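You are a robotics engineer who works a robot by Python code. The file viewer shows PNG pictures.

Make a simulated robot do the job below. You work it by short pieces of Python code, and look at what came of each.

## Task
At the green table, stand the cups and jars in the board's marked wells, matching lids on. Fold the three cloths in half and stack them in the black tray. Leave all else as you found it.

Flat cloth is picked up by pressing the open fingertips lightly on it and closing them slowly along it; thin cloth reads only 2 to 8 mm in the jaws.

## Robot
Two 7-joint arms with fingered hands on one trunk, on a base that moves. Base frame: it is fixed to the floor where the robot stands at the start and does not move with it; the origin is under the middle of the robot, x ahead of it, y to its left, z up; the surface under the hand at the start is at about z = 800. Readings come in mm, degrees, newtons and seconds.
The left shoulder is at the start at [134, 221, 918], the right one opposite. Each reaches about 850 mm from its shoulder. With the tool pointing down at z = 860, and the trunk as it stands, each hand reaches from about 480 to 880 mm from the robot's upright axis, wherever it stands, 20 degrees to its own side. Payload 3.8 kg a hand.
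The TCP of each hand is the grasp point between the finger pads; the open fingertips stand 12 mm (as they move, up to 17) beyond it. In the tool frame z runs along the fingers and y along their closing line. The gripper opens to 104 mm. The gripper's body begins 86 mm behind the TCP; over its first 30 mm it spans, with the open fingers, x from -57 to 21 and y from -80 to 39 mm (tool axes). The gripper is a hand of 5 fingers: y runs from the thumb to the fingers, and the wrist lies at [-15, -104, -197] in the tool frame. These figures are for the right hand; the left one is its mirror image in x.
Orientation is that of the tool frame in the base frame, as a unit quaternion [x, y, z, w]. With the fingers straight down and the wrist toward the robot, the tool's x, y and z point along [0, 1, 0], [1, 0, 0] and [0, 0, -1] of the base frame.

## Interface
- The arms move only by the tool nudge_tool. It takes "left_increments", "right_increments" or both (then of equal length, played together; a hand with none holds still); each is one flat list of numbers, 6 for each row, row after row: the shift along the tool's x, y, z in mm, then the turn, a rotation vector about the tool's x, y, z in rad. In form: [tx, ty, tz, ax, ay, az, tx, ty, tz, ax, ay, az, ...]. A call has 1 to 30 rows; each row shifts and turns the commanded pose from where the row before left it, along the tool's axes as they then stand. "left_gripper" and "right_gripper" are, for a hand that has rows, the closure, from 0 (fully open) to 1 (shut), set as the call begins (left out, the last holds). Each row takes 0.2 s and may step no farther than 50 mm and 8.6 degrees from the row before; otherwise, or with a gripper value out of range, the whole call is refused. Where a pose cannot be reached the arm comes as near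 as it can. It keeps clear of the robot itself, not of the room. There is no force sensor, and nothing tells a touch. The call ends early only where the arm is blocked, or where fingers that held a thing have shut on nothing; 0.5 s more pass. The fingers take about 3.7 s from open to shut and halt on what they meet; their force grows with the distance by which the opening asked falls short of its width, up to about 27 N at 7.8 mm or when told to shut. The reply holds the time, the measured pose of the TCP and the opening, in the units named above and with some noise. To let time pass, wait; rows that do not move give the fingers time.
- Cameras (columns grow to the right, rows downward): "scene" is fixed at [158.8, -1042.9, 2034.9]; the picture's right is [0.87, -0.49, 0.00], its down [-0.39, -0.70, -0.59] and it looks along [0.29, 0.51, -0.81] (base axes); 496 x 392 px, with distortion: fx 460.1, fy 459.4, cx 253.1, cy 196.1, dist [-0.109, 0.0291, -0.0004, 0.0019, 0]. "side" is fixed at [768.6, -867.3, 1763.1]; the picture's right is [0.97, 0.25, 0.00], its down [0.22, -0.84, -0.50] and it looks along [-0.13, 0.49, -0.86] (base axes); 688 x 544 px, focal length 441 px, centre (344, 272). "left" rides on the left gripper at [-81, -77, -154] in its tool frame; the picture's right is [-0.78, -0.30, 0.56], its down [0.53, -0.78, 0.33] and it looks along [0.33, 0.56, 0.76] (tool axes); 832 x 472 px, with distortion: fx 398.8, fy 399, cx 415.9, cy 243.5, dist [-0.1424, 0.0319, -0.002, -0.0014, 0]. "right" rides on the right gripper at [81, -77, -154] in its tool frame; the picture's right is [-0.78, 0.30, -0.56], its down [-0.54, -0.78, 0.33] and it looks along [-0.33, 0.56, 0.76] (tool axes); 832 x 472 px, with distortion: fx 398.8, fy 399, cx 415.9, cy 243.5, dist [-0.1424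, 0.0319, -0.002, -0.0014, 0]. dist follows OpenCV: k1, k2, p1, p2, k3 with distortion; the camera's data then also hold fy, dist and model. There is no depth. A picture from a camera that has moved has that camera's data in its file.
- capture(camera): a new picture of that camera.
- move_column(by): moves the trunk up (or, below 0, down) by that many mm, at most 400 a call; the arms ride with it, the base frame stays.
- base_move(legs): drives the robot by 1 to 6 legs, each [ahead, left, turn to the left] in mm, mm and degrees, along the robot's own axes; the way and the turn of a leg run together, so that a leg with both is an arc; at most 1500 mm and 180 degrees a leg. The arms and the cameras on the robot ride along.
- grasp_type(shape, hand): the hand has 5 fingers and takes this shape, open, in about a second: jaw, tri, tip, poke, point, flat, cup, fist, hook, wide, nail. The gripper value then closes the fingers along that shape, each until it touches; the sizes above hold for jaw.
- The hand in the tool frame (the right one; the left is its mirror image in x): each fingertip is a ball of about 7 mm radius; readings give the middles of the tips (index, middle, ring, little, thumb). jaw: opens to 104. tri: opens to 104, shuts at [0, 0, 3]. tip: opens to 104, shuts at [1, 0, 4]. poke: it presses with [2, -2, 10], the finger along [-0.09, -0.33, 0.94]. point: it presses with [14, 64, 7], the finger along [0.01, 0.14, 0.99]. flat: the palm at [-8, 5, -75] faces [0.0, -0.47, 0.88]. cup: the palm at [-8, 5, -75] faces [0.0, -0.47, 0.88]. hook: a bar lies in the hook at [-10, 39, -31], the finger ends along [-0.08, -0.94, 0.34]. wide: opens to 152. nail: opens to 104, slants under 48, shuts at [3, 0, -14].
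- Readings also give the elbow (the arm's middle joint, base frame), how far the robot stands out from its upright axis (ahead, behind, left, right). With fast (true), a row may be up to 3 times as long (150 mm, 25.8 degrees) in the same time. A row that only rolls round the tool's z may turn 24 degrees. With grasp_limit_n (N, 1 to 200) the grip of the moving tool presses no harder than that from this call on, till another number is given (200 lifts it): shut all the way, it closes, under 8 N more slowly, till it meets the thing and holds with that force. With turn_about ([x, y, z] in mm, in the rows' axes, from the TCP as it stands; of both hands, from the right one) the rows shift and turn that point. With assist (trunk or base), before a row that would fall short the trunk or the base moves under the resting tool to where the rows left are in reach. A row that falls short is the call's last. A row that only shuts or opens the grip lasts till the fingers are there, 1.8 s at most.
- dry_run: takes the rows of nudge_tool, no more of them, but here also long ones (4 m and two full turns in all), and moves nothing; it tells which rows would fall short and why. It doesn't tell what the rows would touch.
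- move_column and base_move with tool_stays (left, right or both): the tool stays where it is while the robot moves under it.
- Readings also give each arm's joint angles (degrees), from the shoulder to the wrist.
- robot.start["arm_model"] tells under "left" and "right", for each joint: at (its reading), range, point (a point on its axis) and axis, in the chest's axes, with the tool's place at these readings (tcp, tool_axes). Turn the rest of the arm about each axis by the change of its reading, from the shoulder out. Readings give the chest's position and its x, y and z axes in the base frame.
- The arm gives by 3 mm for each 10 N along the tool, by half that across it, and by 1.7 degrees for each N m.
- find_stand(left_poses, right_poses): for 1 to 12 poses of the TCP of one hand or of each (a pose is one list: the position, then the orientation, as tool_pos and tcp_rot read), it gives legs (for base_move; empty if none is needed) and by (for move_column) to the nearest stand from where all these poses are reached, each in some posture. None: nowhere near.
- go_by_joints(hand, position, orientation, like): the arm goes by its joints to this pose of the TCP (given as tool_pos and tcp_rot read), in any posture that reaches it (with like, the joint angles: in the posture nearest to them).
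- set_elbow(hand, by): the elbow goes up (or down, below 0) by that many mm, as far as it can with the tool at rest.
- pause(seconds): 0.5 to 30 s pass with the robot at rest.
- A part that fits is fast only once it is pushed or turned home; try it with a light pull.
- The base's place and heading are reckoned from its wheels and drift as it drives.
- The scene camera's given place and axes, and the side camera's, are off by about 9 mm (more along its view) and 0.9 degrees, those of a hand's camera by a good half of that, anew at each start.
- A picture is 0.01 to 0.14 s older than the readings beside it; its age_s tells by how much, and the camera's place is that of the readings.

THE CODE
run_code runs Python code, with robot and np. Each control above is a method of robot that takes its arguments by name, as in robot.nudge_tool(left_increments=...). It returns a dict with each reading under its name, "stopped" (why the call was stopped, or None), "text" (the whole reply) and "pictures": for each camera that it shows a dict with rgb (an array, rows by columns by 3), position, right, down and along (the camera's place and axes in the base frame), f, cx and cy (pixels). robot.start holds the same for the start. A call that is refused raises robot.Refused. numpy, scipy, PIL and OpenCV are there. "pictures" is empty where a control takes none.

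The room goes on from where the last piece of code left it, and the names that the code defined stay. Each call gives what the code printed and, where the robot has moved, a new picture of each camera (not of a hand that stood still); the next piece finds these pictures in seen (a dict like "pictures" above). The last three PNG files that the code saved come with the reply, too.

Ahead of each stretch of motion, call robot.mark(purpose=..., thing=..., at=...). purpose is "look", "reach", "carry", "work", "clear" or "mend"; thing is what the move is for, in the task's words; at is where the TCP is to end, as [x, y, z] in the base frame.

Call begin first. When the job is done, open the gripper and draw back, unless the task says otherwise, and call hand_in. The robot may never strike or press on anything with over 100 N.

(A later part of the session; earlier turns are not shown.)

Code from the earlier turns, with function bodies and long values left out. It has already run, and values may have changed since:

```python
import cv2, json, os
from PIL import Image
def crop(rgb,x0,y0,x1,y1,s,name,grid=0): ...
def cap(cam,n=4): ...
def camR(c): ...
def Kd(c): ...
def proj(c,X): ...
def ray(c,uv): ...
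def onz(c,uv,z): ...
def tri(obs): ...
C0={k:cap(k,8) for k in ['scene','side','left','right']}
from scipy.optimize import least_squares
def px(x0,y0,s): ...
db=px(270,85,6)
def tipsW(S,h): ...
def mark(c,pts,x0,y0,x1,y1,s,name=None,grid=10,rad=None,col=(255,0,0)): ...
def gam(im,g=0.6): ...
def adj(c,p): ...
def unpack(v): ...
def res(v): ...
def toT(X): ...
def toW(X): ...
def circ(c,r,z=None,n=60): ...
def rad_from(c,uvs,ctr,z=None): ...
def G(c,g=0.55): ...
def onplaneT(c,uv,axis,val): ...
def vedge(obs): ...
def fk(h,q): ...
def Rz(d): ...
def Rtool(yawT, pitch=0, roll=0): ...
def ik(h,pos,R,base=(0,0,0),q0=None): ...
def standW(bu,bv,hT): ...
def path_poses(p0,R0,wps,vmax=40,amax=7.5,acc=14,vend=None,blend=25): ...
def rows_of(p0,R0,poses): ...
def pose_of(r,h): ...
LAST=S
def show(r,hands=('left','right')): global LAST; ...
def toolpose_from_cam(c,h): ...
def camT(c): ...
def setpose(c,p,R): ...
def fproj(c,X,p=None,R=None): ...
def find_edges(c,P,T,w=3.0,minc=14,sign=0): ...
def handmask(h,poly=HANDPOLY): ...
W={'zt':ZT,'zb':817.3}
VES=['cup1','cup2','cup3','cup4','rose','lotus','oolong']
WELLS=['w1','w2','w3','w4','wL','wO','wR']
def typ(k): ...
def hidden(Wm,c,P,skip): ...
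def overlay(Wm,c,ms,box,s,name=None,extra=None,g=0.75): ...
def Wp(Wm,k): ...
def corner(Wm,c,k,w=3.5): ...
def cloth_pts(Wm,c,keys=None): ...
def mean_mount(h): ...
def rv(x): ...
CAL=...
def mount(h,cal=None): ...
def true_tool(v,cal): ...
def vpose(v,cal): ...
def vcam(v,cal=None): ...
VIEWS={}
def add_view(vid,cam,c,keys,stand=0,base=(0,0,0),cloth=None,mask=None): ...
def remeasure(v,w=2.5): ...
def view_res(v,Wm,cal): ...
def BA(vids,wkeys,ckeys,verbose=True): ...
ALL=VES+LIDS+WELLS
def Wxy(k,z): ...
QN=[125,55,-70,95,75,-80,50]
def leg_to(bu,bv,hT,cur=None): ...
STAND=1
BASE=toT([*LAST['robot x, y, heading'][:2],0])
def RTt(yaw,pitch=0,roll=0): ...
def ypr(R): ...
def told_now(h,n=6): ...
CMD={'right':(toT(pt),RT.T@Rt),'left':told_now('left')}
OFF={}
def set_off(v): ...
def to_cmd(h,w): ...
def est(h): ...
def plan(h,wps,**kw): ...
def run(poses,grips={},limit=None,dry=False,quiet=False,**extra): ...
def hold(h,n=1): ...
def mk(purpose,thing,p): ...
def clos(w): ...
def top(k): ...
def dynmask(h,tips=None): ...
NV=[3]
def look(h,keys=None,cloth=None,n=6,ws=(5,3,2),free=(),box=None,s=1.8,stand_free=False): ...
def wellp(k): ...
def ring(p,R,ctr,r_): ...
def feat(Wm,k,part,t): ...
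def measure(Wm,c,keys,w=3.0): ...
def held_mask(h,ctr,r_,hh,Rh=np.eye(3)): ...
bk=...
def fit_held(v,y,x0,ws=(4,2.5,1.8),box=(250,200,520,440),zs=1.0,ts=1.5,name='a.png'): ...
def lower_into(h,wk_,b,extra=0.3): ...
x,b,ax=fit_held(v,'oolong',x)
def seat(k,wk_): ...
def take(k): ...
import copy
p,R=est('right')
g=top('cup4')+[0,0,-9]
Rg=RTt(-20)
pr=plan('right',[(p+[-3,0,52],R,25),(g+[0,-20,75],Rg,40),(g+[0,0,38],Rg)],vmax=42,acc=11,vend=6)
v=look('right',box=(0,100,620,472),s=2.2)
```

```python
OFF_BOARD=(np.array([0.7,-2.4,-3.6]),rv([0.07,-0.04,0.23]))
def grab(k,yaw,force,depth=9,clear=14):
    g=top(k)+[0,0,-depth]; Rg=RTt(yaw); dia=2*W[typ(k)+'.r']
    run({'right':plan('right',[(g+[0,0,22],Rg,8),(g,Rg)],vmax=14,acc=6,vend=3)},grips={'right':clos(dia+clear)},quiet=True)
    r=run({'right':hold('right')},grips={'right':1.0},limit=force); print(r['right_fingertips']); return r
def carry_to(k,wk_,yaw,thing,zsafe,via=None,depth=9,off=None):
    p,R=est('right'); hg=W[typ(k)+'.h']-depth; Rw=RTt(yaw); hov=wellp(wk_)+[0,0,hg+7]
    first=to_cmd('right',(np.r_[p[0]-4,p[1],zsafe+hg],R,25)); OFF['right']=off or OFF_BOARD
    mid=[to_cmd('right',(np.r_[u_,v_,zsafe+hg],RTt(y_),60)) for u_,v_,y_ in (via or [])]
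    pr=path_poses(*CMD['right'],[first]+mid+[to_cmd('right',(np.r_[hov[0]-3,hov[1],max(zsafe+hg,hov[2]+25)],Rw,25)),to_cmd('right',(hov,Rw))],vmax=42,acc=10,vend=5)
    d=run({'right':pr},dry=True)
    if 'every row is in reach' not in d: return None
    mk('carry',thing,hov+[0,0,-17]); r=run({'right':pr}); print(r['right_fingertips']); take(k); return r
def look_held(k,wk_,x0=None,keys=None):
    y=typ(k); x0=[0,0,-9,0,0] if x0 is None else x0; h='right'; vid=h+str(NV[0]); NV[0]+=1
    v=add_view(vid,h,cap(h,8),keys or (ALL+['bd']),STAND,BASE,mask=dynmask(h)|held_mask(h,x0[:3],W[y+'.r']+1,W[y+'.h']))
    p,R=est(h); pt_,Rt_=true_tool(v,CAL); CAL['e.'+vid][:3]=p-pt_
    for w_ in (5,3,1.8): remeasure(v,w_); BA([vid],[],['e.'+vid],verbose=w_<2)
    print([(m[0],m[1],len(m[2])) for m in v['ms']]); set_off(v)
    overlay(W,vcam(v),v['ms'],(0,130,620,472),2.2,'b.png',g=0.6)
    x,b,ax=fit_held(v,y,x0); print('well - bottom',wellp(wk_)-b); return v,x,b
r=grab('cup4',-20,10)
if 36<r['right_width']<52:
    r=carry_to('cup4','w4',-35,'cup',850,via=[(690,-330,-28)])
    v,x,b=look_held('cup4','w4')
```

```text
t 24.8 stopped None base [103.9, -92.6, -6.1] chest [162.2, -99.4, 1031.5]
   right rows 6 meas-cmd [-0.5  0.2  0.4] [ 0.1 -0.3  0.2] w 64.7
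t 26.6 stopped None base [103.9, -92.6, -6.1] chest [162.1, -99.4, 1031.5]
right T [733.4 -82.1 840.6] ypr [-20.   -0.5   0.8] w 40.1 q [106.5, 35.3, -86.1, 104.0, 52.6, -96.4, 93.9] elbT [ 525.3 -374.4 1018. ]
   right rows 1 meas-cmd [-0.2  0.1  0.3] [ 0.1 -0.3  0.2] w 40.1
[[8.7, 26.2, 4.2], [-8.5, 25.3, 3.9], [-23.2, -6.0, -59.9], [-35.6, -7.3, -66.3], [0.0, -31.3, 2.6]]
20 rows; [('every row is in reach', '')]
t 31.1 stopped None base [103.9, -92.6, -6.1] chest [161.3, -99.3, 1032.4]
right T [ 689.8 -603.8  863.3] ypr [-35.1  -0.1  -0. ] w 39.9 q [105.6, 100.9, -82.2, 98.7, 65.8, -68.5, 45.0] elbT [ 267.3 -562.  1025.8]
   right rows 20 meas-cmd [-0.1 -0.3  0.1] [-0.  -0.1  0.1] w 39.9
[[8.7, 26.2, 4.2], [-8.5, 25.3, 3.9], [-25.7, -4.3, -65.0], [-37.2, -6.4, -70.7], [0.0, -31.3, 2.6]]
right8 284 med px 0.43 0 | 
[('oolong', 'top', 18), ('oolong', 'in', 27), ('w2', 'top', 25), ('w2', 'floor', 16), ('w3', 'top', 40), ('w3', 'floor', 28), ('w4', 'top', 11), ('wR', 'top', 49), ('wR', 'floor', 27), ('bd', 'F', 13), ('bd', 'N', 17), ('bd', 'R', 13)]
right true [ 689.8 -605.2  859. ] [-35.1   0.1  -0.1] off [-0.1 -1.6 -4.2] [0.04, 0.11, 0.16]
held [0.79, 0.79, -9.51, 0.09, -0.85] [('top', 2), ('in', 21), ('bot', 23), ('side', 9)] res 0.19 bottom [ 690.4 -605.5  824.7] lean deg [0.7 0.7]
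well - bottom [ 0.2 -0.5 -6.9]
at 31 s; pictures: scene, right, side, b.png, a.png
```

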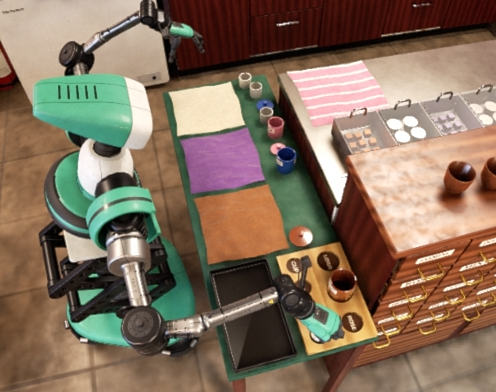

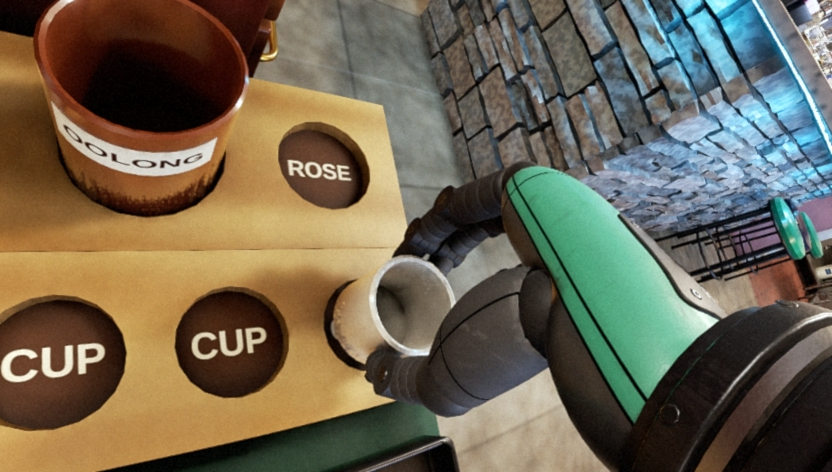

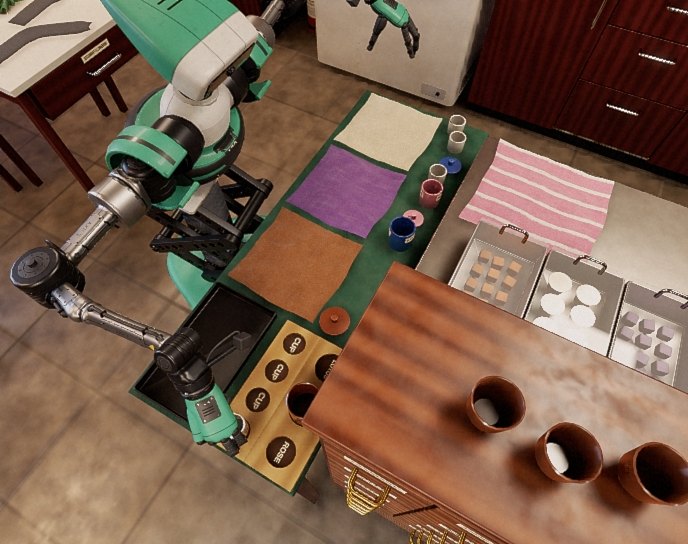

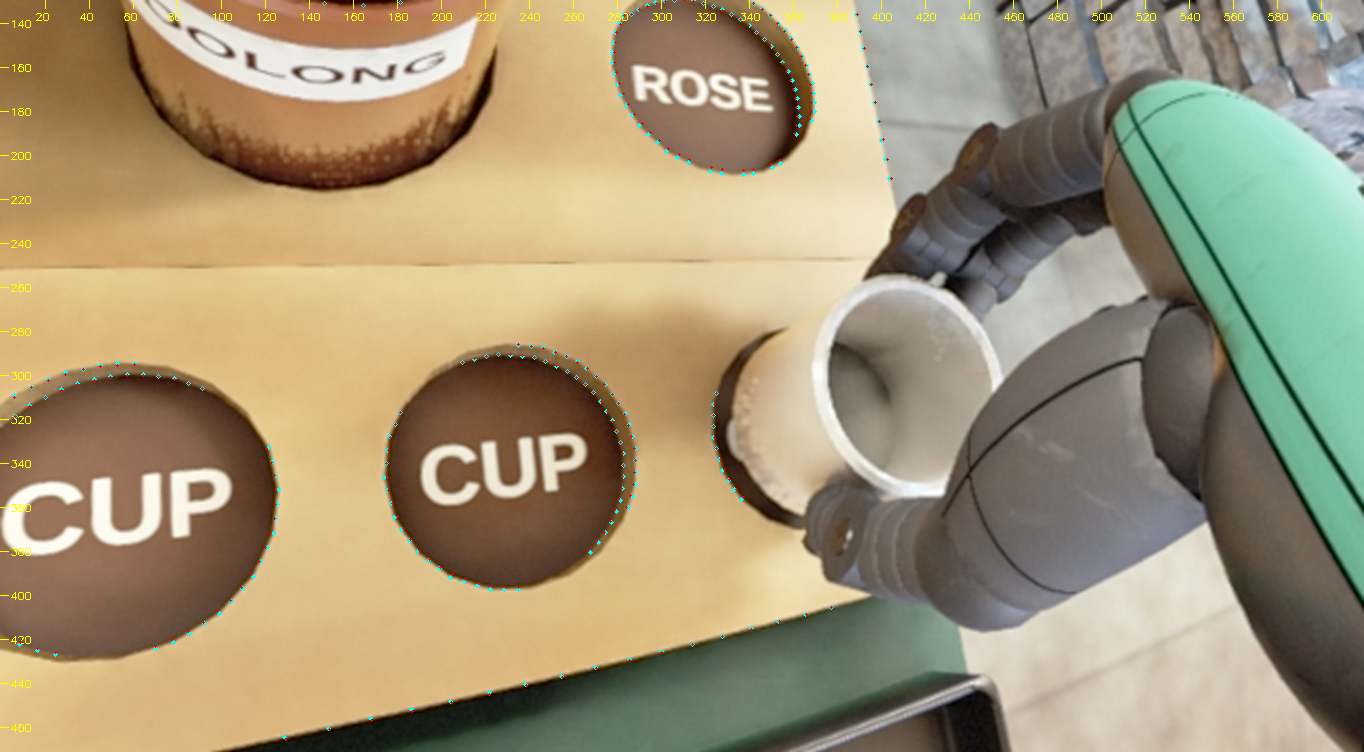

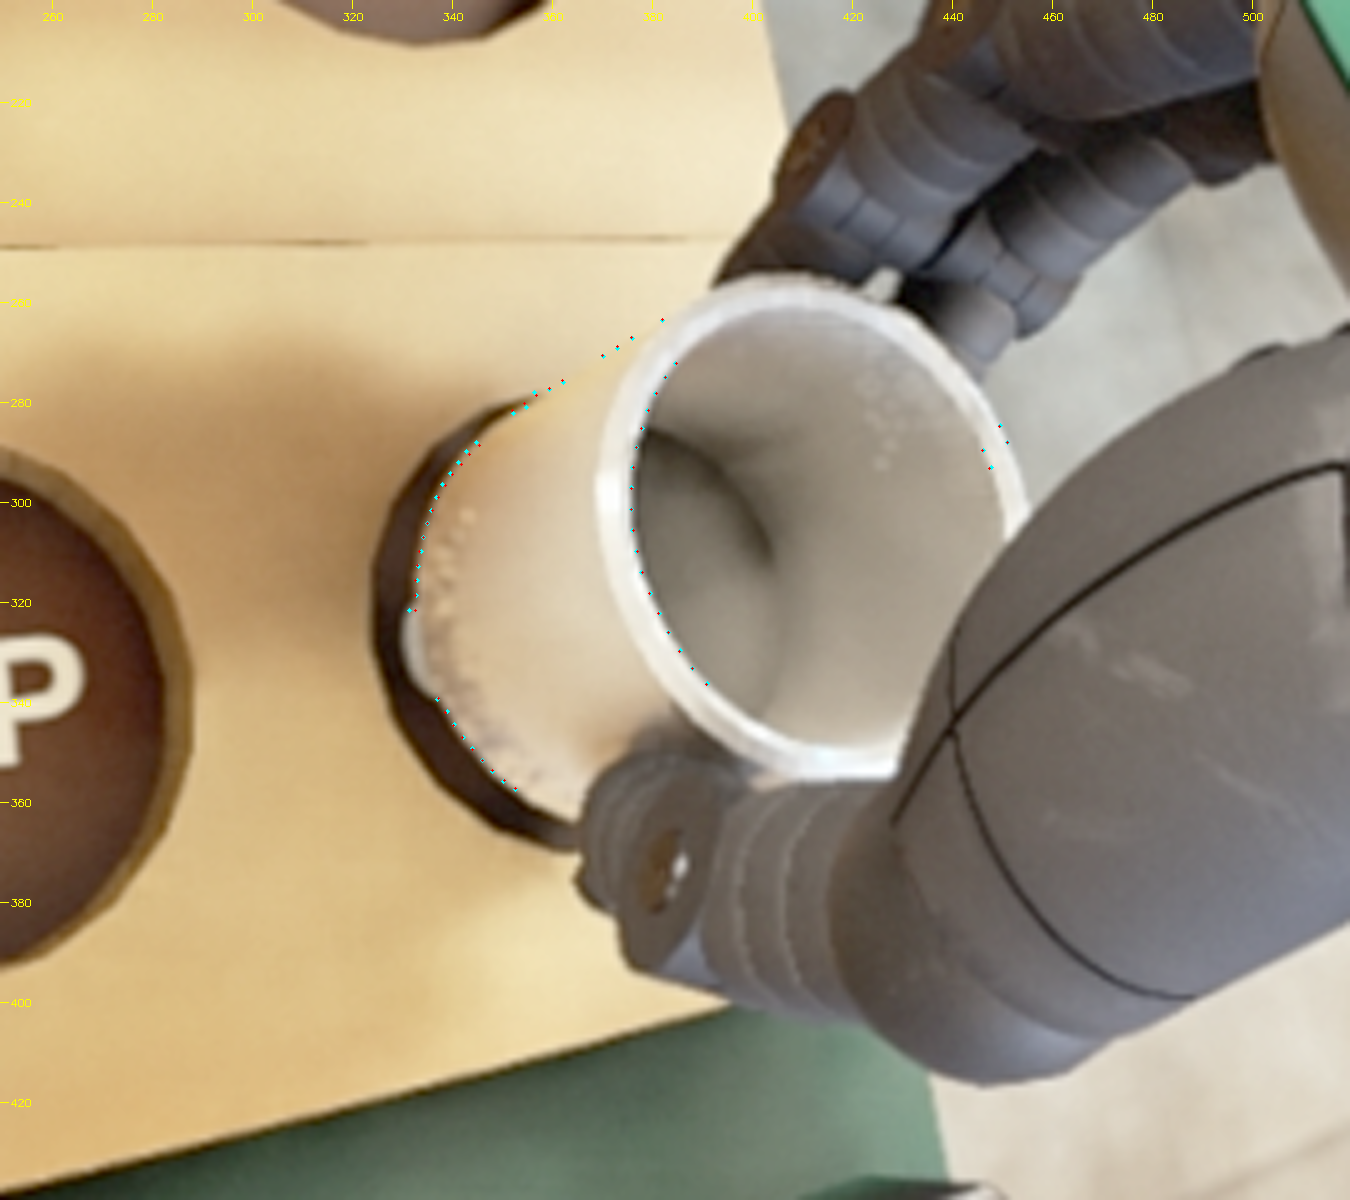

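```python
for vid in ['scene1','side1']:
    VIEWS[vid+'b']={**VIEWS[vid],'id':vid+'b','ms':[m for m in VIEWS[vid]['ms'] if m[0] in WELLS+['bd']],'known':[]}
bv=['scene1b','side1b','right5','right6','right8']
for it in range(2):
    BA(bv,bk+['oolong.u','oolong.v','oolong.dz'],['e.right5','e.right6','e.right8']); remeasure(v,1.8)
print({k:round(float(W[k]),1) for k in bk+['oolong.u','oolong.v','oolong.dz']}); set_off(v)
x,b,ax=fit_held(v,'cup',[0,0,-9,0,0],name=None); print('well - bottom',wellp('w4')-b)
if np.linalg.norm((wellp('w4')-b)[:2])<3:
    r=run({'right':lower_into('right','w4',b,extra=-0.2)})
```

```text
scene1b 318 med px 0.11 9 | side1b 298 med px 0.10 11 | right5 170 med px 0.13 0 | right6 167 med px 0.14 0 | right8 284 med px 0.13 0 | 
scene1b 318 med px 0.11 9 | side1b 298 med px 0.11 11 | right5 170 med px 0.13 0 | right6 167 med px 0.14 0 | right8 288 med px 0.13 0 | 
{'zb': 819.6, 'wd': 9.5, 'wc.r': 26.1, 'wL.r': 34.1, 'wO.r': 38.1, 'wR.r': 30.3, 'w1.u': 690.1, 'w1.v': -390.3, 'w2.u': 690.3, 'w2.v': -462.3, 'w3.u': 690.5, 'w3.v': -534.2, 'w4.u': 690.6, 'w4.v': -606.1, 'wL.u': 790.2, 'wL.v': -399.9, 'wO.u': 790.4, 'wO.v': -497.8, 'wR.u': 790.6, 'wR.v': -596.0, 'bd.uF': 845.5, 'bd.vL': -348.0, 'bd.uN': 645.3, 'bd.vR': -648.2, 'bd.a': 0.2, 'oolong.u': 790.6, 'oolong.v': -497.4, 'oolong.dz': 7.8}
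right true [ 690.3 -605.3  860.6] [-34.9  -0.   -0.2] off [ 0.4 -1.8 -2.7] [-0.07, 0.03, 0.32]
held [0.79, 0.79, -9.51, 0.09, -0.85] [('top', 2), ('in', 21), ('bot', 23), ('side', 9)] res 0.19 bottom [ 691.  -605.7  826.3] lean deg [0.6 0.8]
well - bottom [-0.3 -0.4 -6.7]
t 32.2 stopped None base [103.9, -92.6, -6.1] chest [161.2, -99.3, 1032.4]
right T [ 689.7 -603.7  847.5] ypr [-35.1  -0.1  -0. ] w 40.3 q [104.2, 101.1, -83.6, 99.0, 65.2, -66.0, 46.3] elbT [ 266.4 -562.1 1025.9]
   right rows 4 meas-cmd [0.2 0.2 0.3] [-0.  -0.1  0.1] w 40.3
at 32 s; pictures: scene, right, side
```

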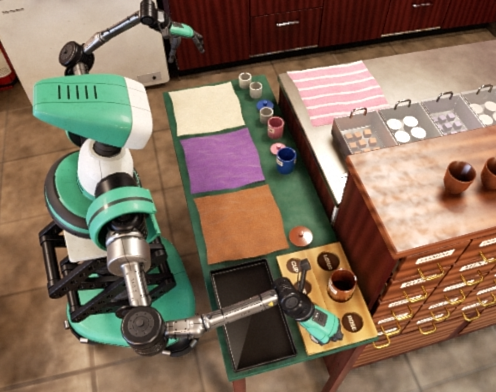

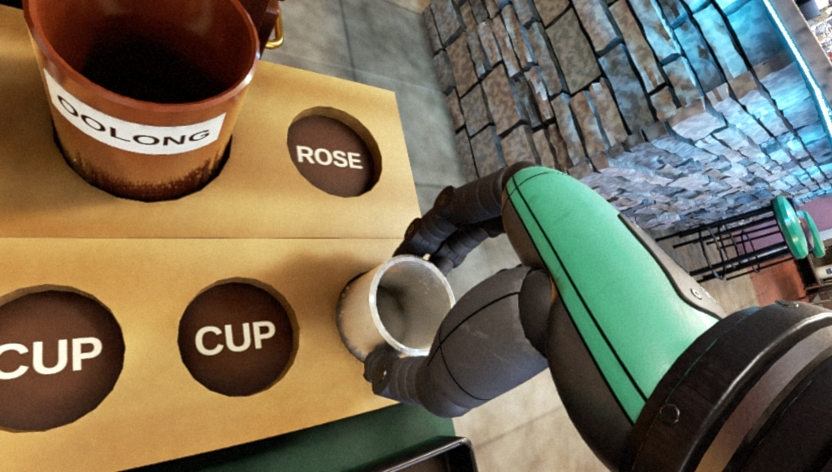

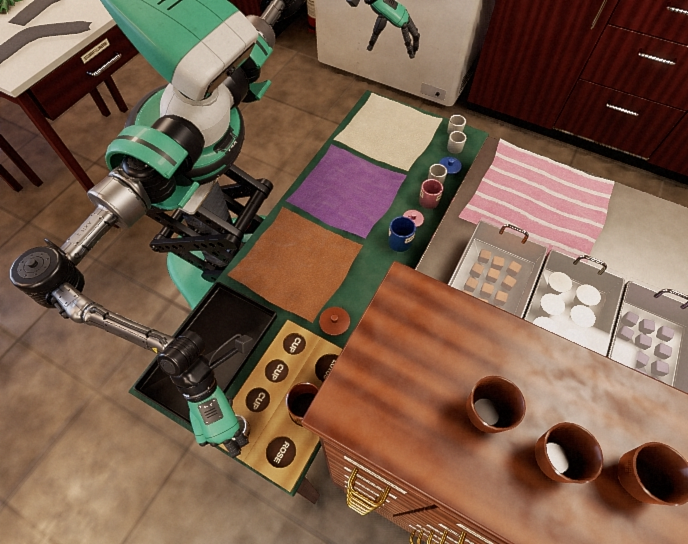

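```python
OFF_BOARD=(np.array([0.6,-2.0,-2.6]),rv([0.0,0.0,0.25])); OFF_ROW=(np.array([0.2,-1.3,-3.9]),rv([-0.1,0.2,0.2]))
def release(k,wk_,thing,w):
    p,R=est('right'); mk('clear',thing,p+[0,0,45]); run({'right':hold('right')},grips={'right':clos(w)},quiet=True)
    if wk_: seat(k,wk_)
def reach_to(g,yaw,thing,w,zs,via=(),hov=38,off=None,back=-4):
    p,R=est('right'); Rg=RTt(yaw); first=to_cmd('right',(np.r_[p[0]+back,p[1],zs],R,25)); OFF['right']=off or OFF_ROW
    mid=[to_cmd('right',(np.r_[u_,v_,zs],RTt(y_),60)) for u_,v_,y_ in via]
    end=[to_cmd('right',(np.r_[g[0]-5,g[1]-15,zs],Rg,30))] if zs>g[2]+hov+12 else []
    pr=path_poses(*CMD['right'],[first]+mid+end+[to_cmd('right',(g+[0,0,hov],Rg))],vmax=45,acc=12,vend=6)
    d=run({'right':pr},dry=True)
    if 'every row is in reach' not in d: return None
    mk('reach',thing,g); return run({'right':pr},grips={'right':clos(w)} if w else {})
release('cup4','w4','cup',60)
r=reach_to(top('lotus')+[0,0,-9],-18,'LOTUS jar',80,905,via=[(690,-400,-30)])
v=look('right',box=(0,100,620,472),s=2.2)
```

```text
t 33.8 stopped None base [103.9, -92.6, -6.1] chest [161.2, -99.3, 1032.4]
   right rows 1 meas-cmd [0.4 0.5 0.8] [ 0.  -0.2  0.1] w 60.0
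20 rows; [('every row is in reach', '')]
t 38.4 stopped None base [103.9, -92.6, -6.1] chest [161.9, -99.2, 1031.7]
right T [773.  -10.1 904.6] ypr [-18.3  -0.2   0.4] w 80.0 q [112.4, 18.7, -83.1, 82.2, 56.1, -97.3, 85.3] elbT [ 542.6 -292.6 1048.9]
   right rows 20 meas-cmd [-0.9  0.3  1. ] [ 0.2 -0.1 -0.1] w 80.0
right9 143 med px 0.24 0 | 
[('rose', 'top', 14), ('rose', 'bot', 16), ('rose', 'in', 22), ('lotus', 'top', 18), ('lotus', 'bot', 6), ('lotus', 'in', 27), ('kpink', 'rim', 40)] [] e [1.25, 0.02, -1.36, 0.11, 0.13, 0.1]
right true [775.1 -11.3 900.5] [-17.9   0.2   0.3] off [ 1.2 -1.  -3.1] [0.23, 0.26, 0.31]
at 38 s; pictures: scene, right, side, a.png
```

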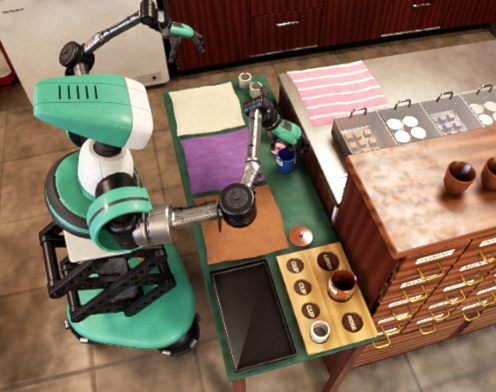

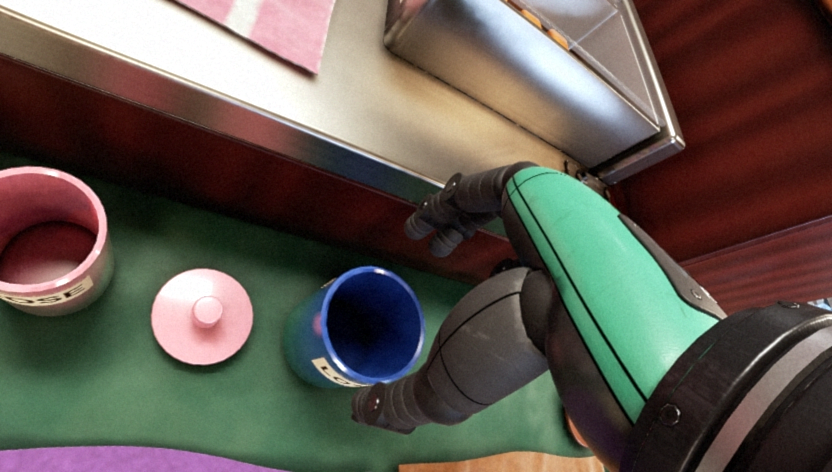

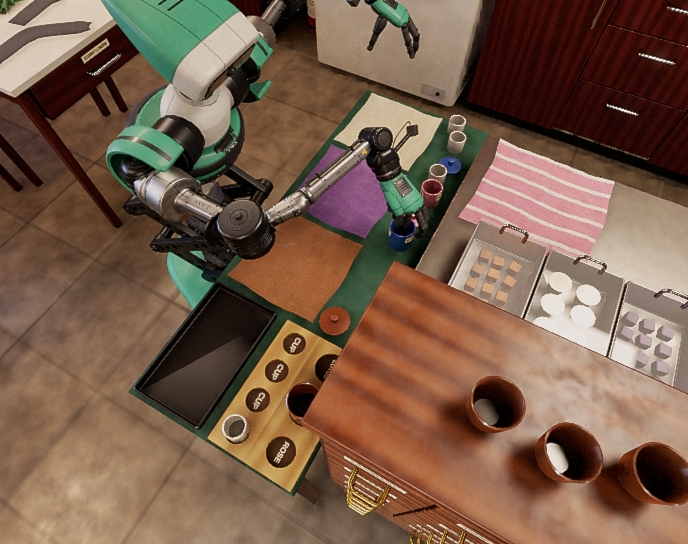

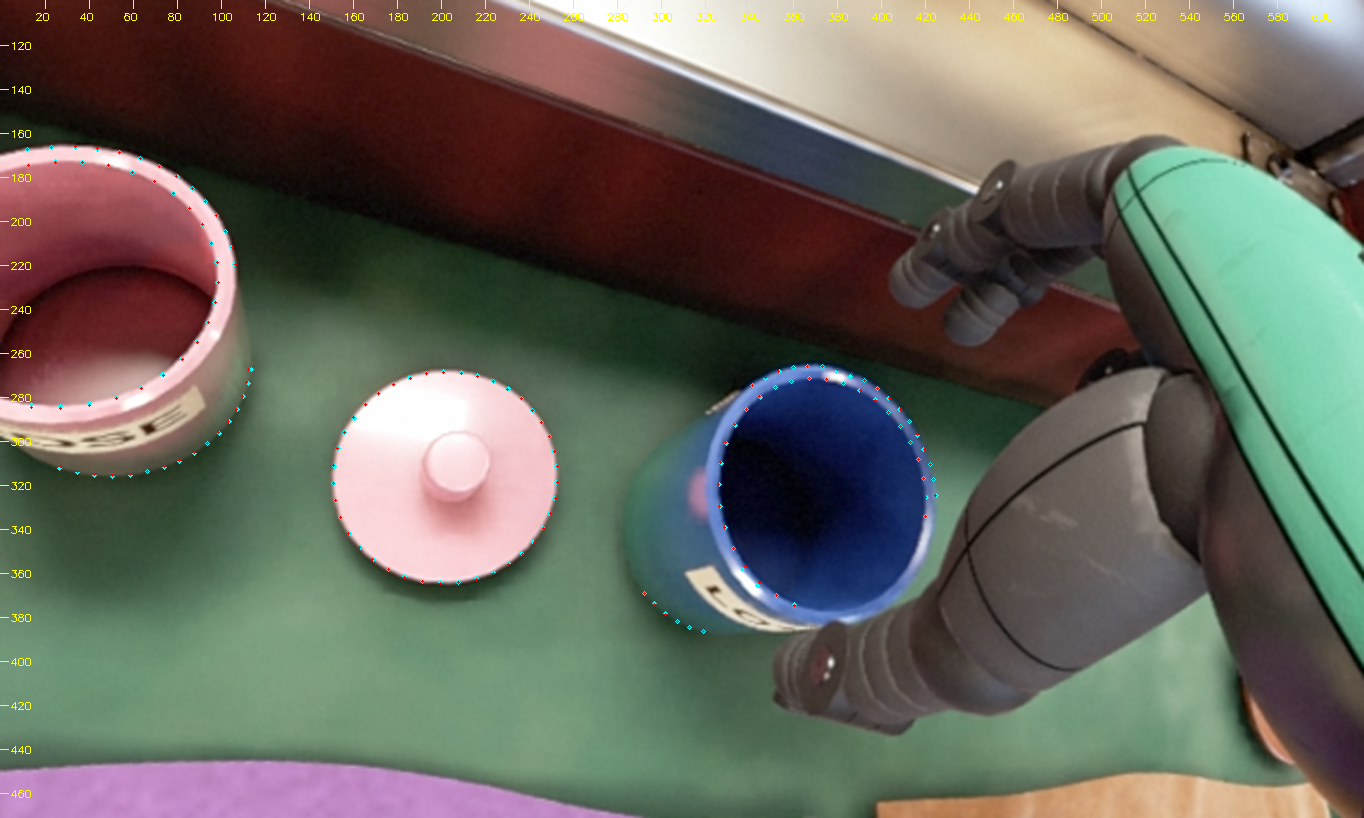

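```python
r=grab('lotus',-18,12,depth=8,clear=15)
if 50<r['right_width']<68:
    r=carry_to('lotus','wL',-35,'LOTUS jar',850,depth=8)
    v,x,b=look_held('lotus','wL',x0=[0,0,-8,0,0])
```

```text
t 39.9 stopped None base [103.9, -92.6, -6.1] chest [161.8, -99.2, 1031.7]
   right rows 6 meas-cmd [0.1 0.2 1. ] [-0.  0.  0.] w 80.0
t 41.6 stopped None base [103.9, -92.6, -6.1] chest [161.8, -99.2, 1031.7]
right T [772.9 -10.4 866.8] ypr [-18.3  -0.2  -0.1] w 55.5 q [108.9, 19.1, -84.7, 83.4, 53.3, -95.4, 87.3] elbT [ 542.9 -294.5 1029.9]
   right rows 1 meas-cmd [0.1 0.2 1. ] [0.1 0.1 0. ] w 55.5
[[9.1, 35.9, 4.8], [-9.6, 34.6, 4.7], [-25.0, -6.2, -61.3], [-35.9, -8.2, -65.4], [-0.4, -35.2, 2.3]]
17 rows; [('every row is in reach', '')]
t 45.4 stopped None base [103.9, -92.6, -6.1] chest [161.5, -99.6, 1032.5]
right T [ 789.3 -398.1  890.7] ypr [-35.3  -0.1   0.1] w 55.5 q [107.3, 70.1, -79.3, 97.0, 56.7, -87.1, 68.2] elbT [ 414.6 -512.5 1027. ]
   right rows 17 meas-cmd [-0.3 -0.1  0.8] [-0.  -0.2 -0. ] w 55.5
[[9.2, 34.5, 4.4], [-9.6, 34.6, 4.7], [-25.1, -4.5, -64.5], [-37.7, -4.8, -70.4], [-0.4, -35.2, 2.3]]
right10 204 med px 0.14 0 | 
[('korange', 'rim', 21), ('w1', 'top', 8), ('w2', 'top', 28), ('w2', 'floor', 12), ('w3', 'top', 50), ('w3', 'floor', 25), ('w4', 'top', 17), ('wL', 'top', 15), ('bd', 'F', 10), ('bd', 'L', 18)]
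right true [ 790.6 -399.9  887.8] [-34.9   0.3  -0.1] off [ 1.  -2.  -2.1] [0.13, 0.28, 0.34]
held [0.44, 2.05, -8.23, -0.18, -0.54] [('top', 4), ('in', 23), ('bot', 34), ('side', 12)] res 0.15 bottom [ 792.  -401.3  827.3] lean deg [0.4 0.4]
well - bottom [-1.8  1.4 -7.7]
at 45 s; pictures: scene, right, side, b.png, a.png
```

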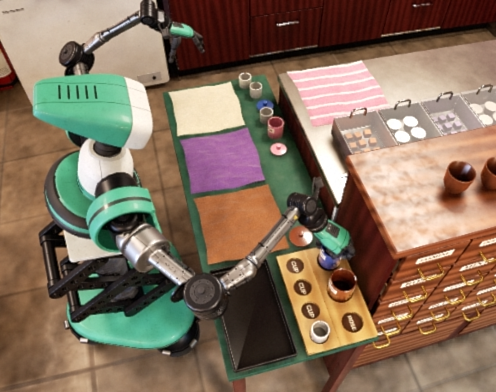

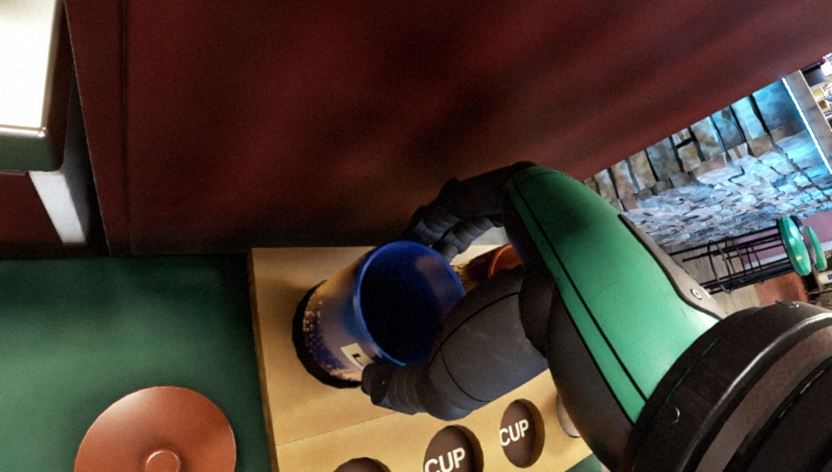

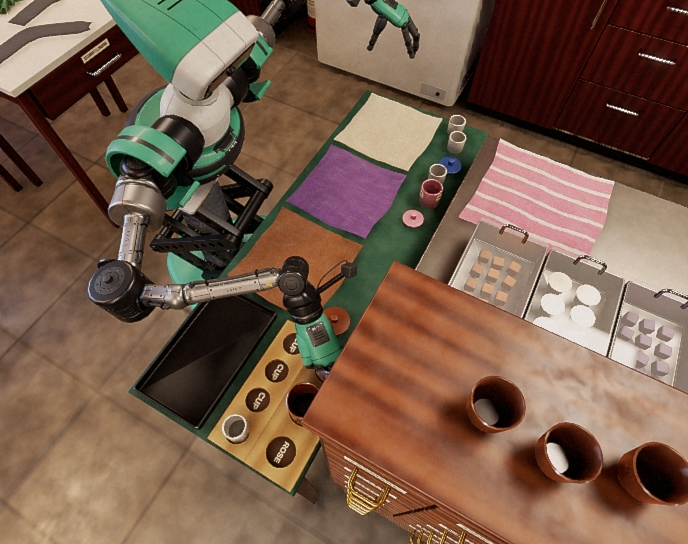

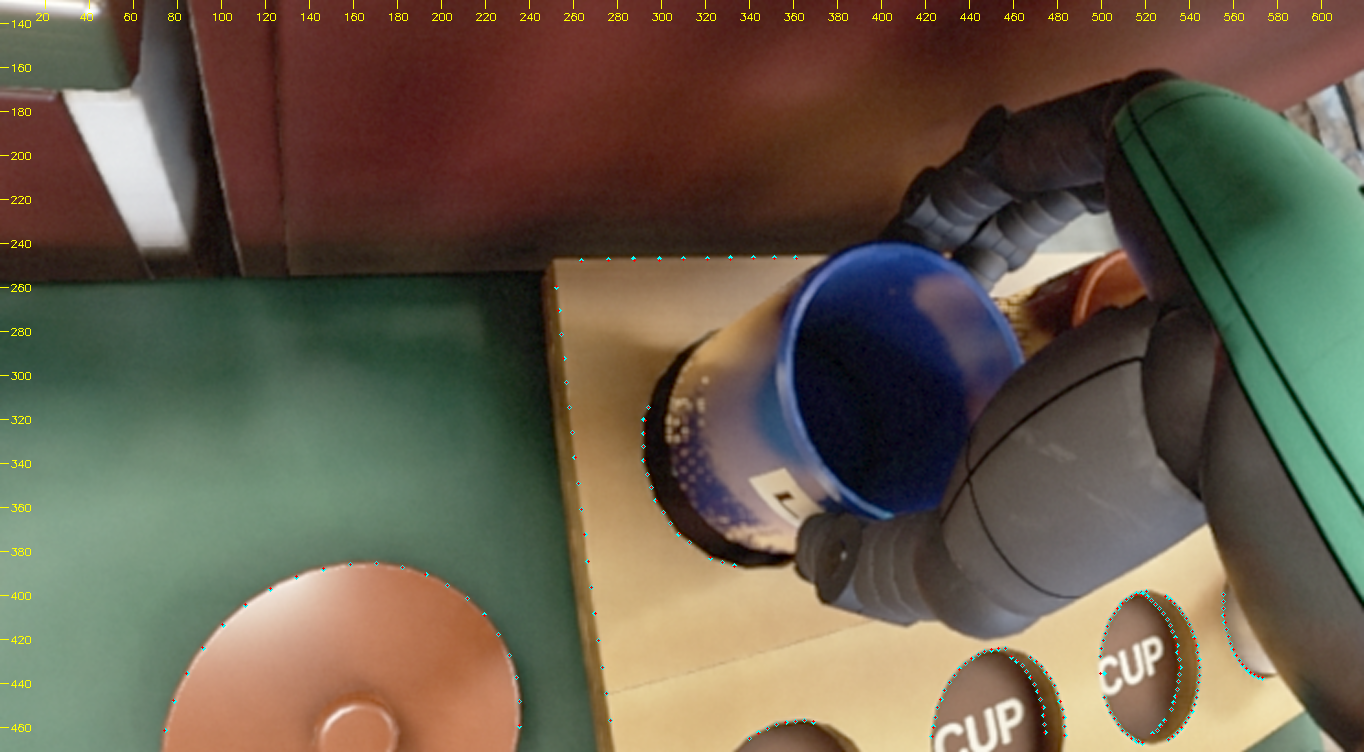

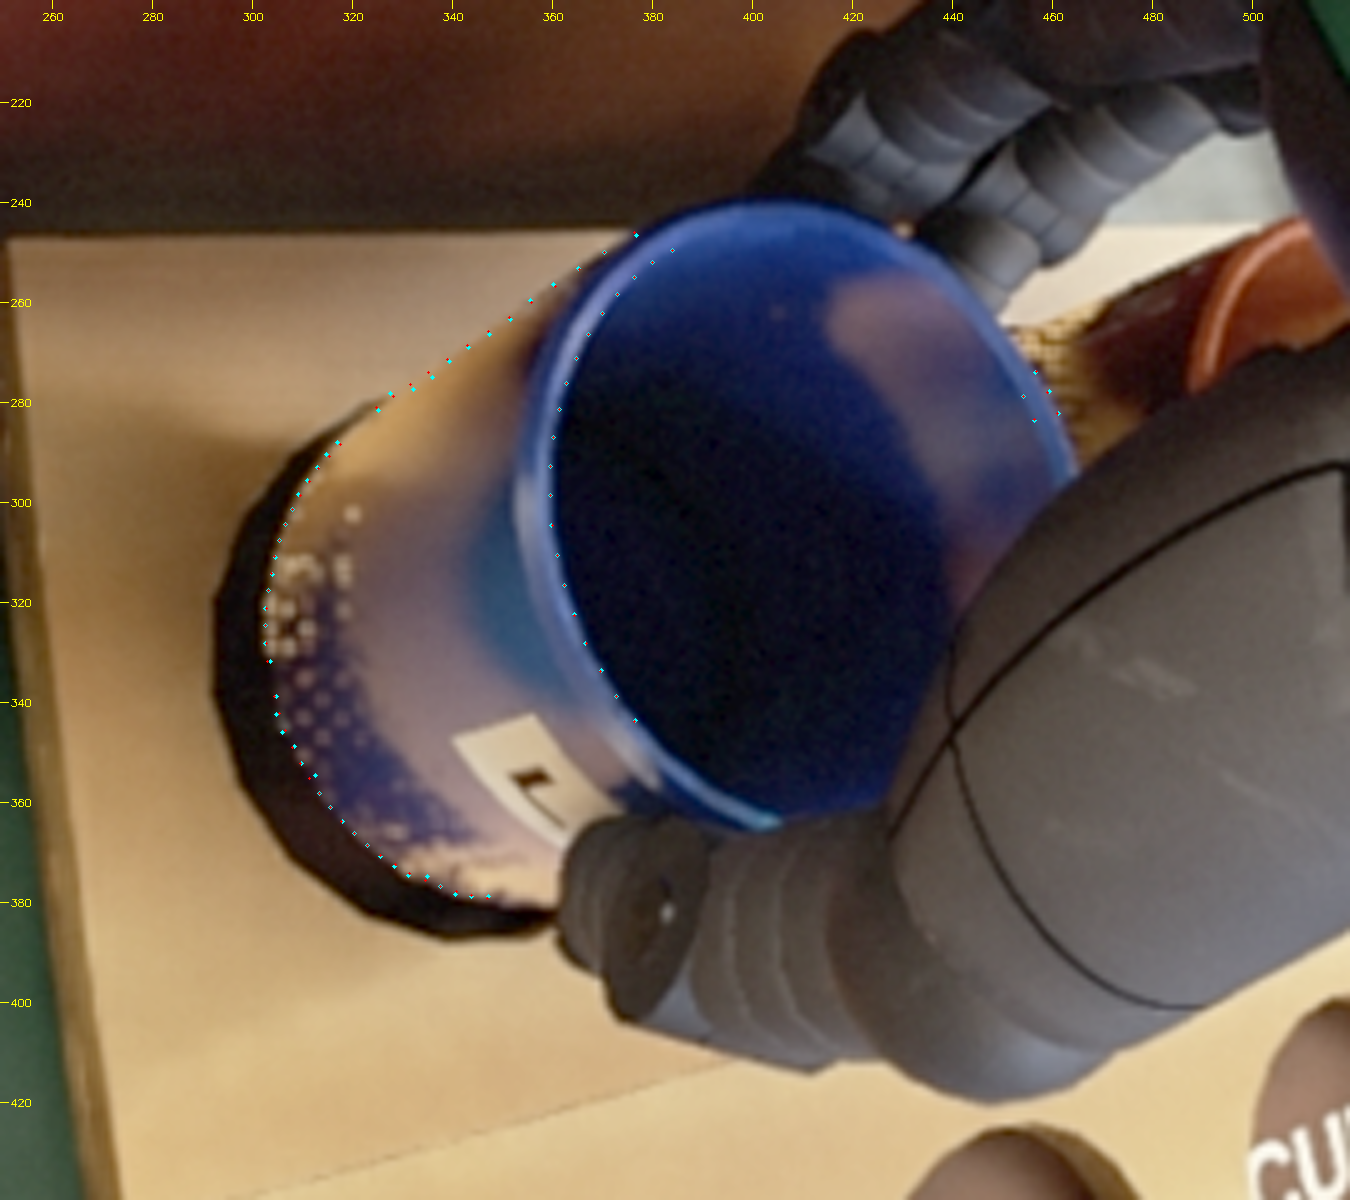

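```python
r=run({'right':lower_into('right','wL',b,extra=-0.2)})
```

```text
t 46.4 stopped None base [103.9, -92.7, -6.1] chest [161.3, -99.5, 1032.6]
right T [ 787.7 -397.   874.9] ypr [-35.3  -0.3   0. ] w 55.5 q [105.6, 70.7, -79.7, 98.1, 55.7, -85.6, 69.6] elbT [ 411.9 -514.2 1023. ]
   right rows 4 meas-cmd [-0.1 -0.5  2. ] [-0.1 -0.2 -0. ] w 55.5
at 46 s; pictures: scene, right, side
```

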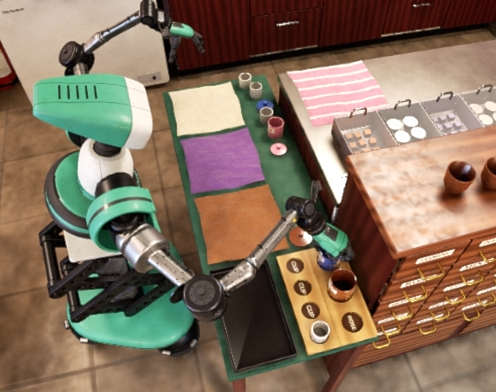

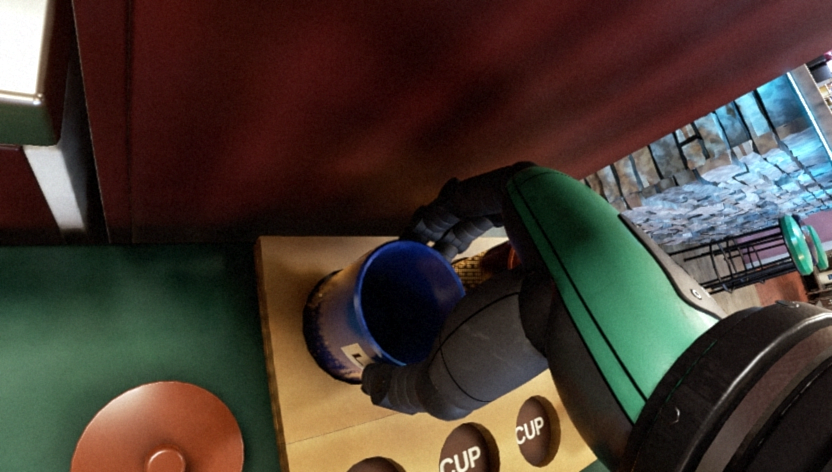

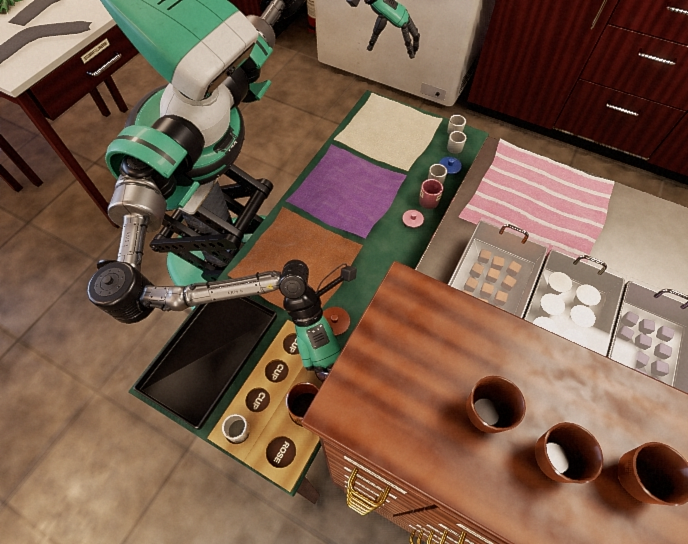

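```python
Rc,tc=mount('right'); ct=setpose(C0['right'],tc,Rc)
def onx(uv,x):
    d=ray(ct,uv); return tc+d*((x-tc[0])/d[:,0])[:,None]
print('open80 PIP,DIP',onx([(452,185),(425,204)],15)); print('open102',onx([(453,190),(430,201)],15)); print('63',onx([(448,189),(419,215)],15));print('40',onx([(441,197),(413,229)],15))
# counter edge: planes through the bright edge line in two views
def plane(vid,a,b):
    c=vcam(VIEWS[vid]); d=ray(c,[a,b]); n=np.cross(*d); return n/np.linalg.norm(n),c['position']
pl_=[plane('right9',(180,70),(420,176)),plane('right7',(400,74),(600,180)),plane('right2',(300,140),(500,243)),plane('right3',(300,93),(480,157)),plane('left2',(380,196),(716,2))]
for vid,box in [('right9',(100,20,480,240)),('right7',(330,30,630,220))]:
    mark(G(VIEWS[vid]['c'],0.8),None,*box,3,vid+'.png',20)
for yaw in [-15,-5,5,15]:
    print(yaw,[ik('right',Wxy('rose',z),Rtool(yaw),LAST['robot x, y, heading'],QN)[:2] for z in(852,910)])
```

```text
open80 PIP,DIP [[ 15.   53.9 -32.4]
 [ 15.   53.5 -10. ]]
open102 [[ 15.   48.8 -35.2]
 [ 15.   53.1 -14.7]]
63 [[ 15.   52.7 -29.8]
 [ 15.   46.8  -7.9]]
40 [[ 15.   49.8 -25.4]
 [ 15.   37.4  -7.4]]
-15 [(np.float64(0.001929108595316772), array([110.9, -18.8, -90.7,  33.8,  57.4, -83.1,  77.7])), (np.float64(1.6315930838063133), array([117.4, -20. , -90. ,  30.8,  62.2, -85.6,  73.9]))]
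-5 [(np.float64(0.0011559521911002032), array([110.7, -12.2, -90.1,  44. ,  57.9, -79.4,  72.4])), (np.float64(0.0014297840098513473), array([116.4, -13.9, -87.6,  40.1,  61.3, -82.6,  68.1]))]
5 [(np.float64(0.0008798948095200696), array([110.2,  -7.4, -89.2,  50.2,  58.9, -75. ,  65. ])), (np.float64(0.0010562865273006053), array([115.7,  -8.8, -86.7,  47. ,  62.7, -78.4,  61.1]))]
15 [(np.float64(0.0007566044009567436), array([109.5,  -3.7, -88. ,  54.1,  60.8, -70.3,  55.9])), (np.float64(0.0009064805589930056), array([114.9,  -5. , -85.4,  51.1,  64.8, -74.1,  52.2]))]
at 46 s; pictures: right9.png, right7.png
```

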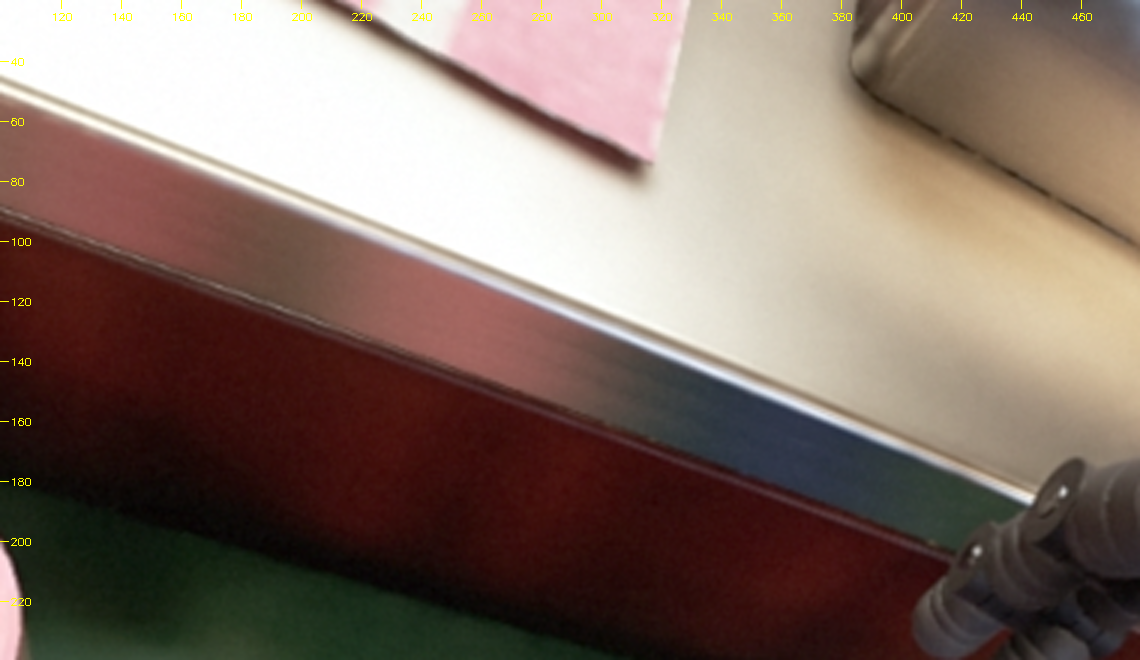

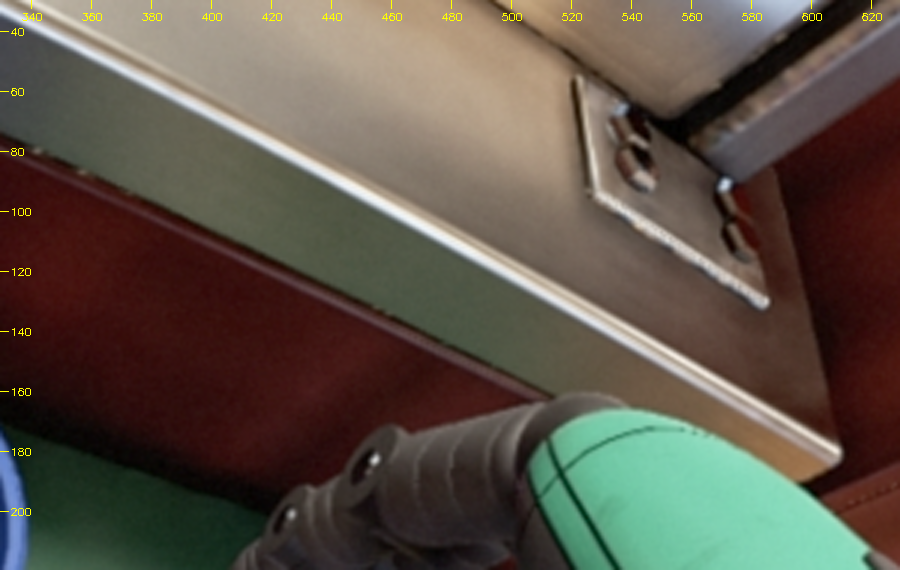

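```python
for z in [895,900,905]:
    print(z,onz(vcam(VIEWS['right9']),[(100,52),(440,188)],z)[:,:2].ravel(),onz(vcam(VIEWS['right7']),[(330,38),(606,186)],z)[:,:2].ravel(),onz(vcam(VIEWS['left2']),[(380,197),(716,3)],z)[:,:2].ravel(),onz(vcam(VIEWS['side1']),[db(870,1105),db(1310,312)],z)[:,:2].ravel())
```

```text
895 [856.2 147.5 856.8 -34.3] [ 856.2  -18.1  860.1 -263.4] [ 856.2  216.3  858.2 -124.6] [ 854.9 -124.3  852.8  361.5]
900 [852.2 145.6 852.8 -30.6] [ 850.   -16.7  853.8 -253.1] [ 851.7  213.2  853.7 -121.7] [ 855.5 -127.3  853.4  355.7]
905 [848.2 143.8 848.8 -27. ] [ 843.9  -15.3  847.6 -242.9] [ 847.2  210.1  849.2 -118.8] [ 856.1 -130.3  854.1  349.8]
at 46 s; pictures: none, as the robot has not moved
```

```python
release('lotus','wL','LOTUS jar',76)
OFF_ROW=(np.array([1.0,-1.0,-3.2]),rv([0.1,0.2,0.25]))
r=reach_to(top('rose')+[0,0,-9],45,'ROSE jar',72,915,via=[(755,-130,5)],hov=42)
v=look('right',box=(0,100,620,472),s=2.2)
```

```text
t 48.0 stopped None base [103.9, -92.6, -6.1] chest [161.4, -99.4, 1032.5]
   right rows 1 meas-cmd [ 0.1 -0.   1.3] [-0.  -0.2 -0. ] w 78.2
19 rows; [('every row is in reach', '')]
t 52.5 stopped None base [103.9, -92.6, -6.1] chest [161.6, -99.2, 1031.9]
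right T [782.9 152.3 897.6] ypr [44.6 -0.2 -0.1] w 74.4 q [109.0, 0.4, -77.4, 53.4, 72.8, -65.5, 17.7] elbT [ 536.2 -200.3 1034.9]
   right rows 19 meas-cmd [-0.3  0.4  0.9] [ 0.2 -0.1 -0.2] w 74.4
right11 244 med px 0.20 2 | 
[('cup1', 'bot', 5), ('cup2', 'top', 9), ('cup2', 'bot', 14), ('cup2', 'in', 21), ('cup3', 'top', 26), ('cup3', 'bot', 15), ('cup3', 'in', 36), ('rose', 'top', 21), ('rose', 'bot', 15), ('rose', 'in', 29), ('kpink', 'rim', 15), ('kblue', 'rim', 34)] ['crFR', 'puFL'] e [2.26, -0.63, 0.17, 0.13, -0.33, -0.23]
right true [786.  149.9 895. ] [44.7 -0.2 -0.2] off [ 2.8 -1.9 -1.7] [0.1, -0.12, -0.09]
at 52 s; pictures: scene, right, side, a.png
```

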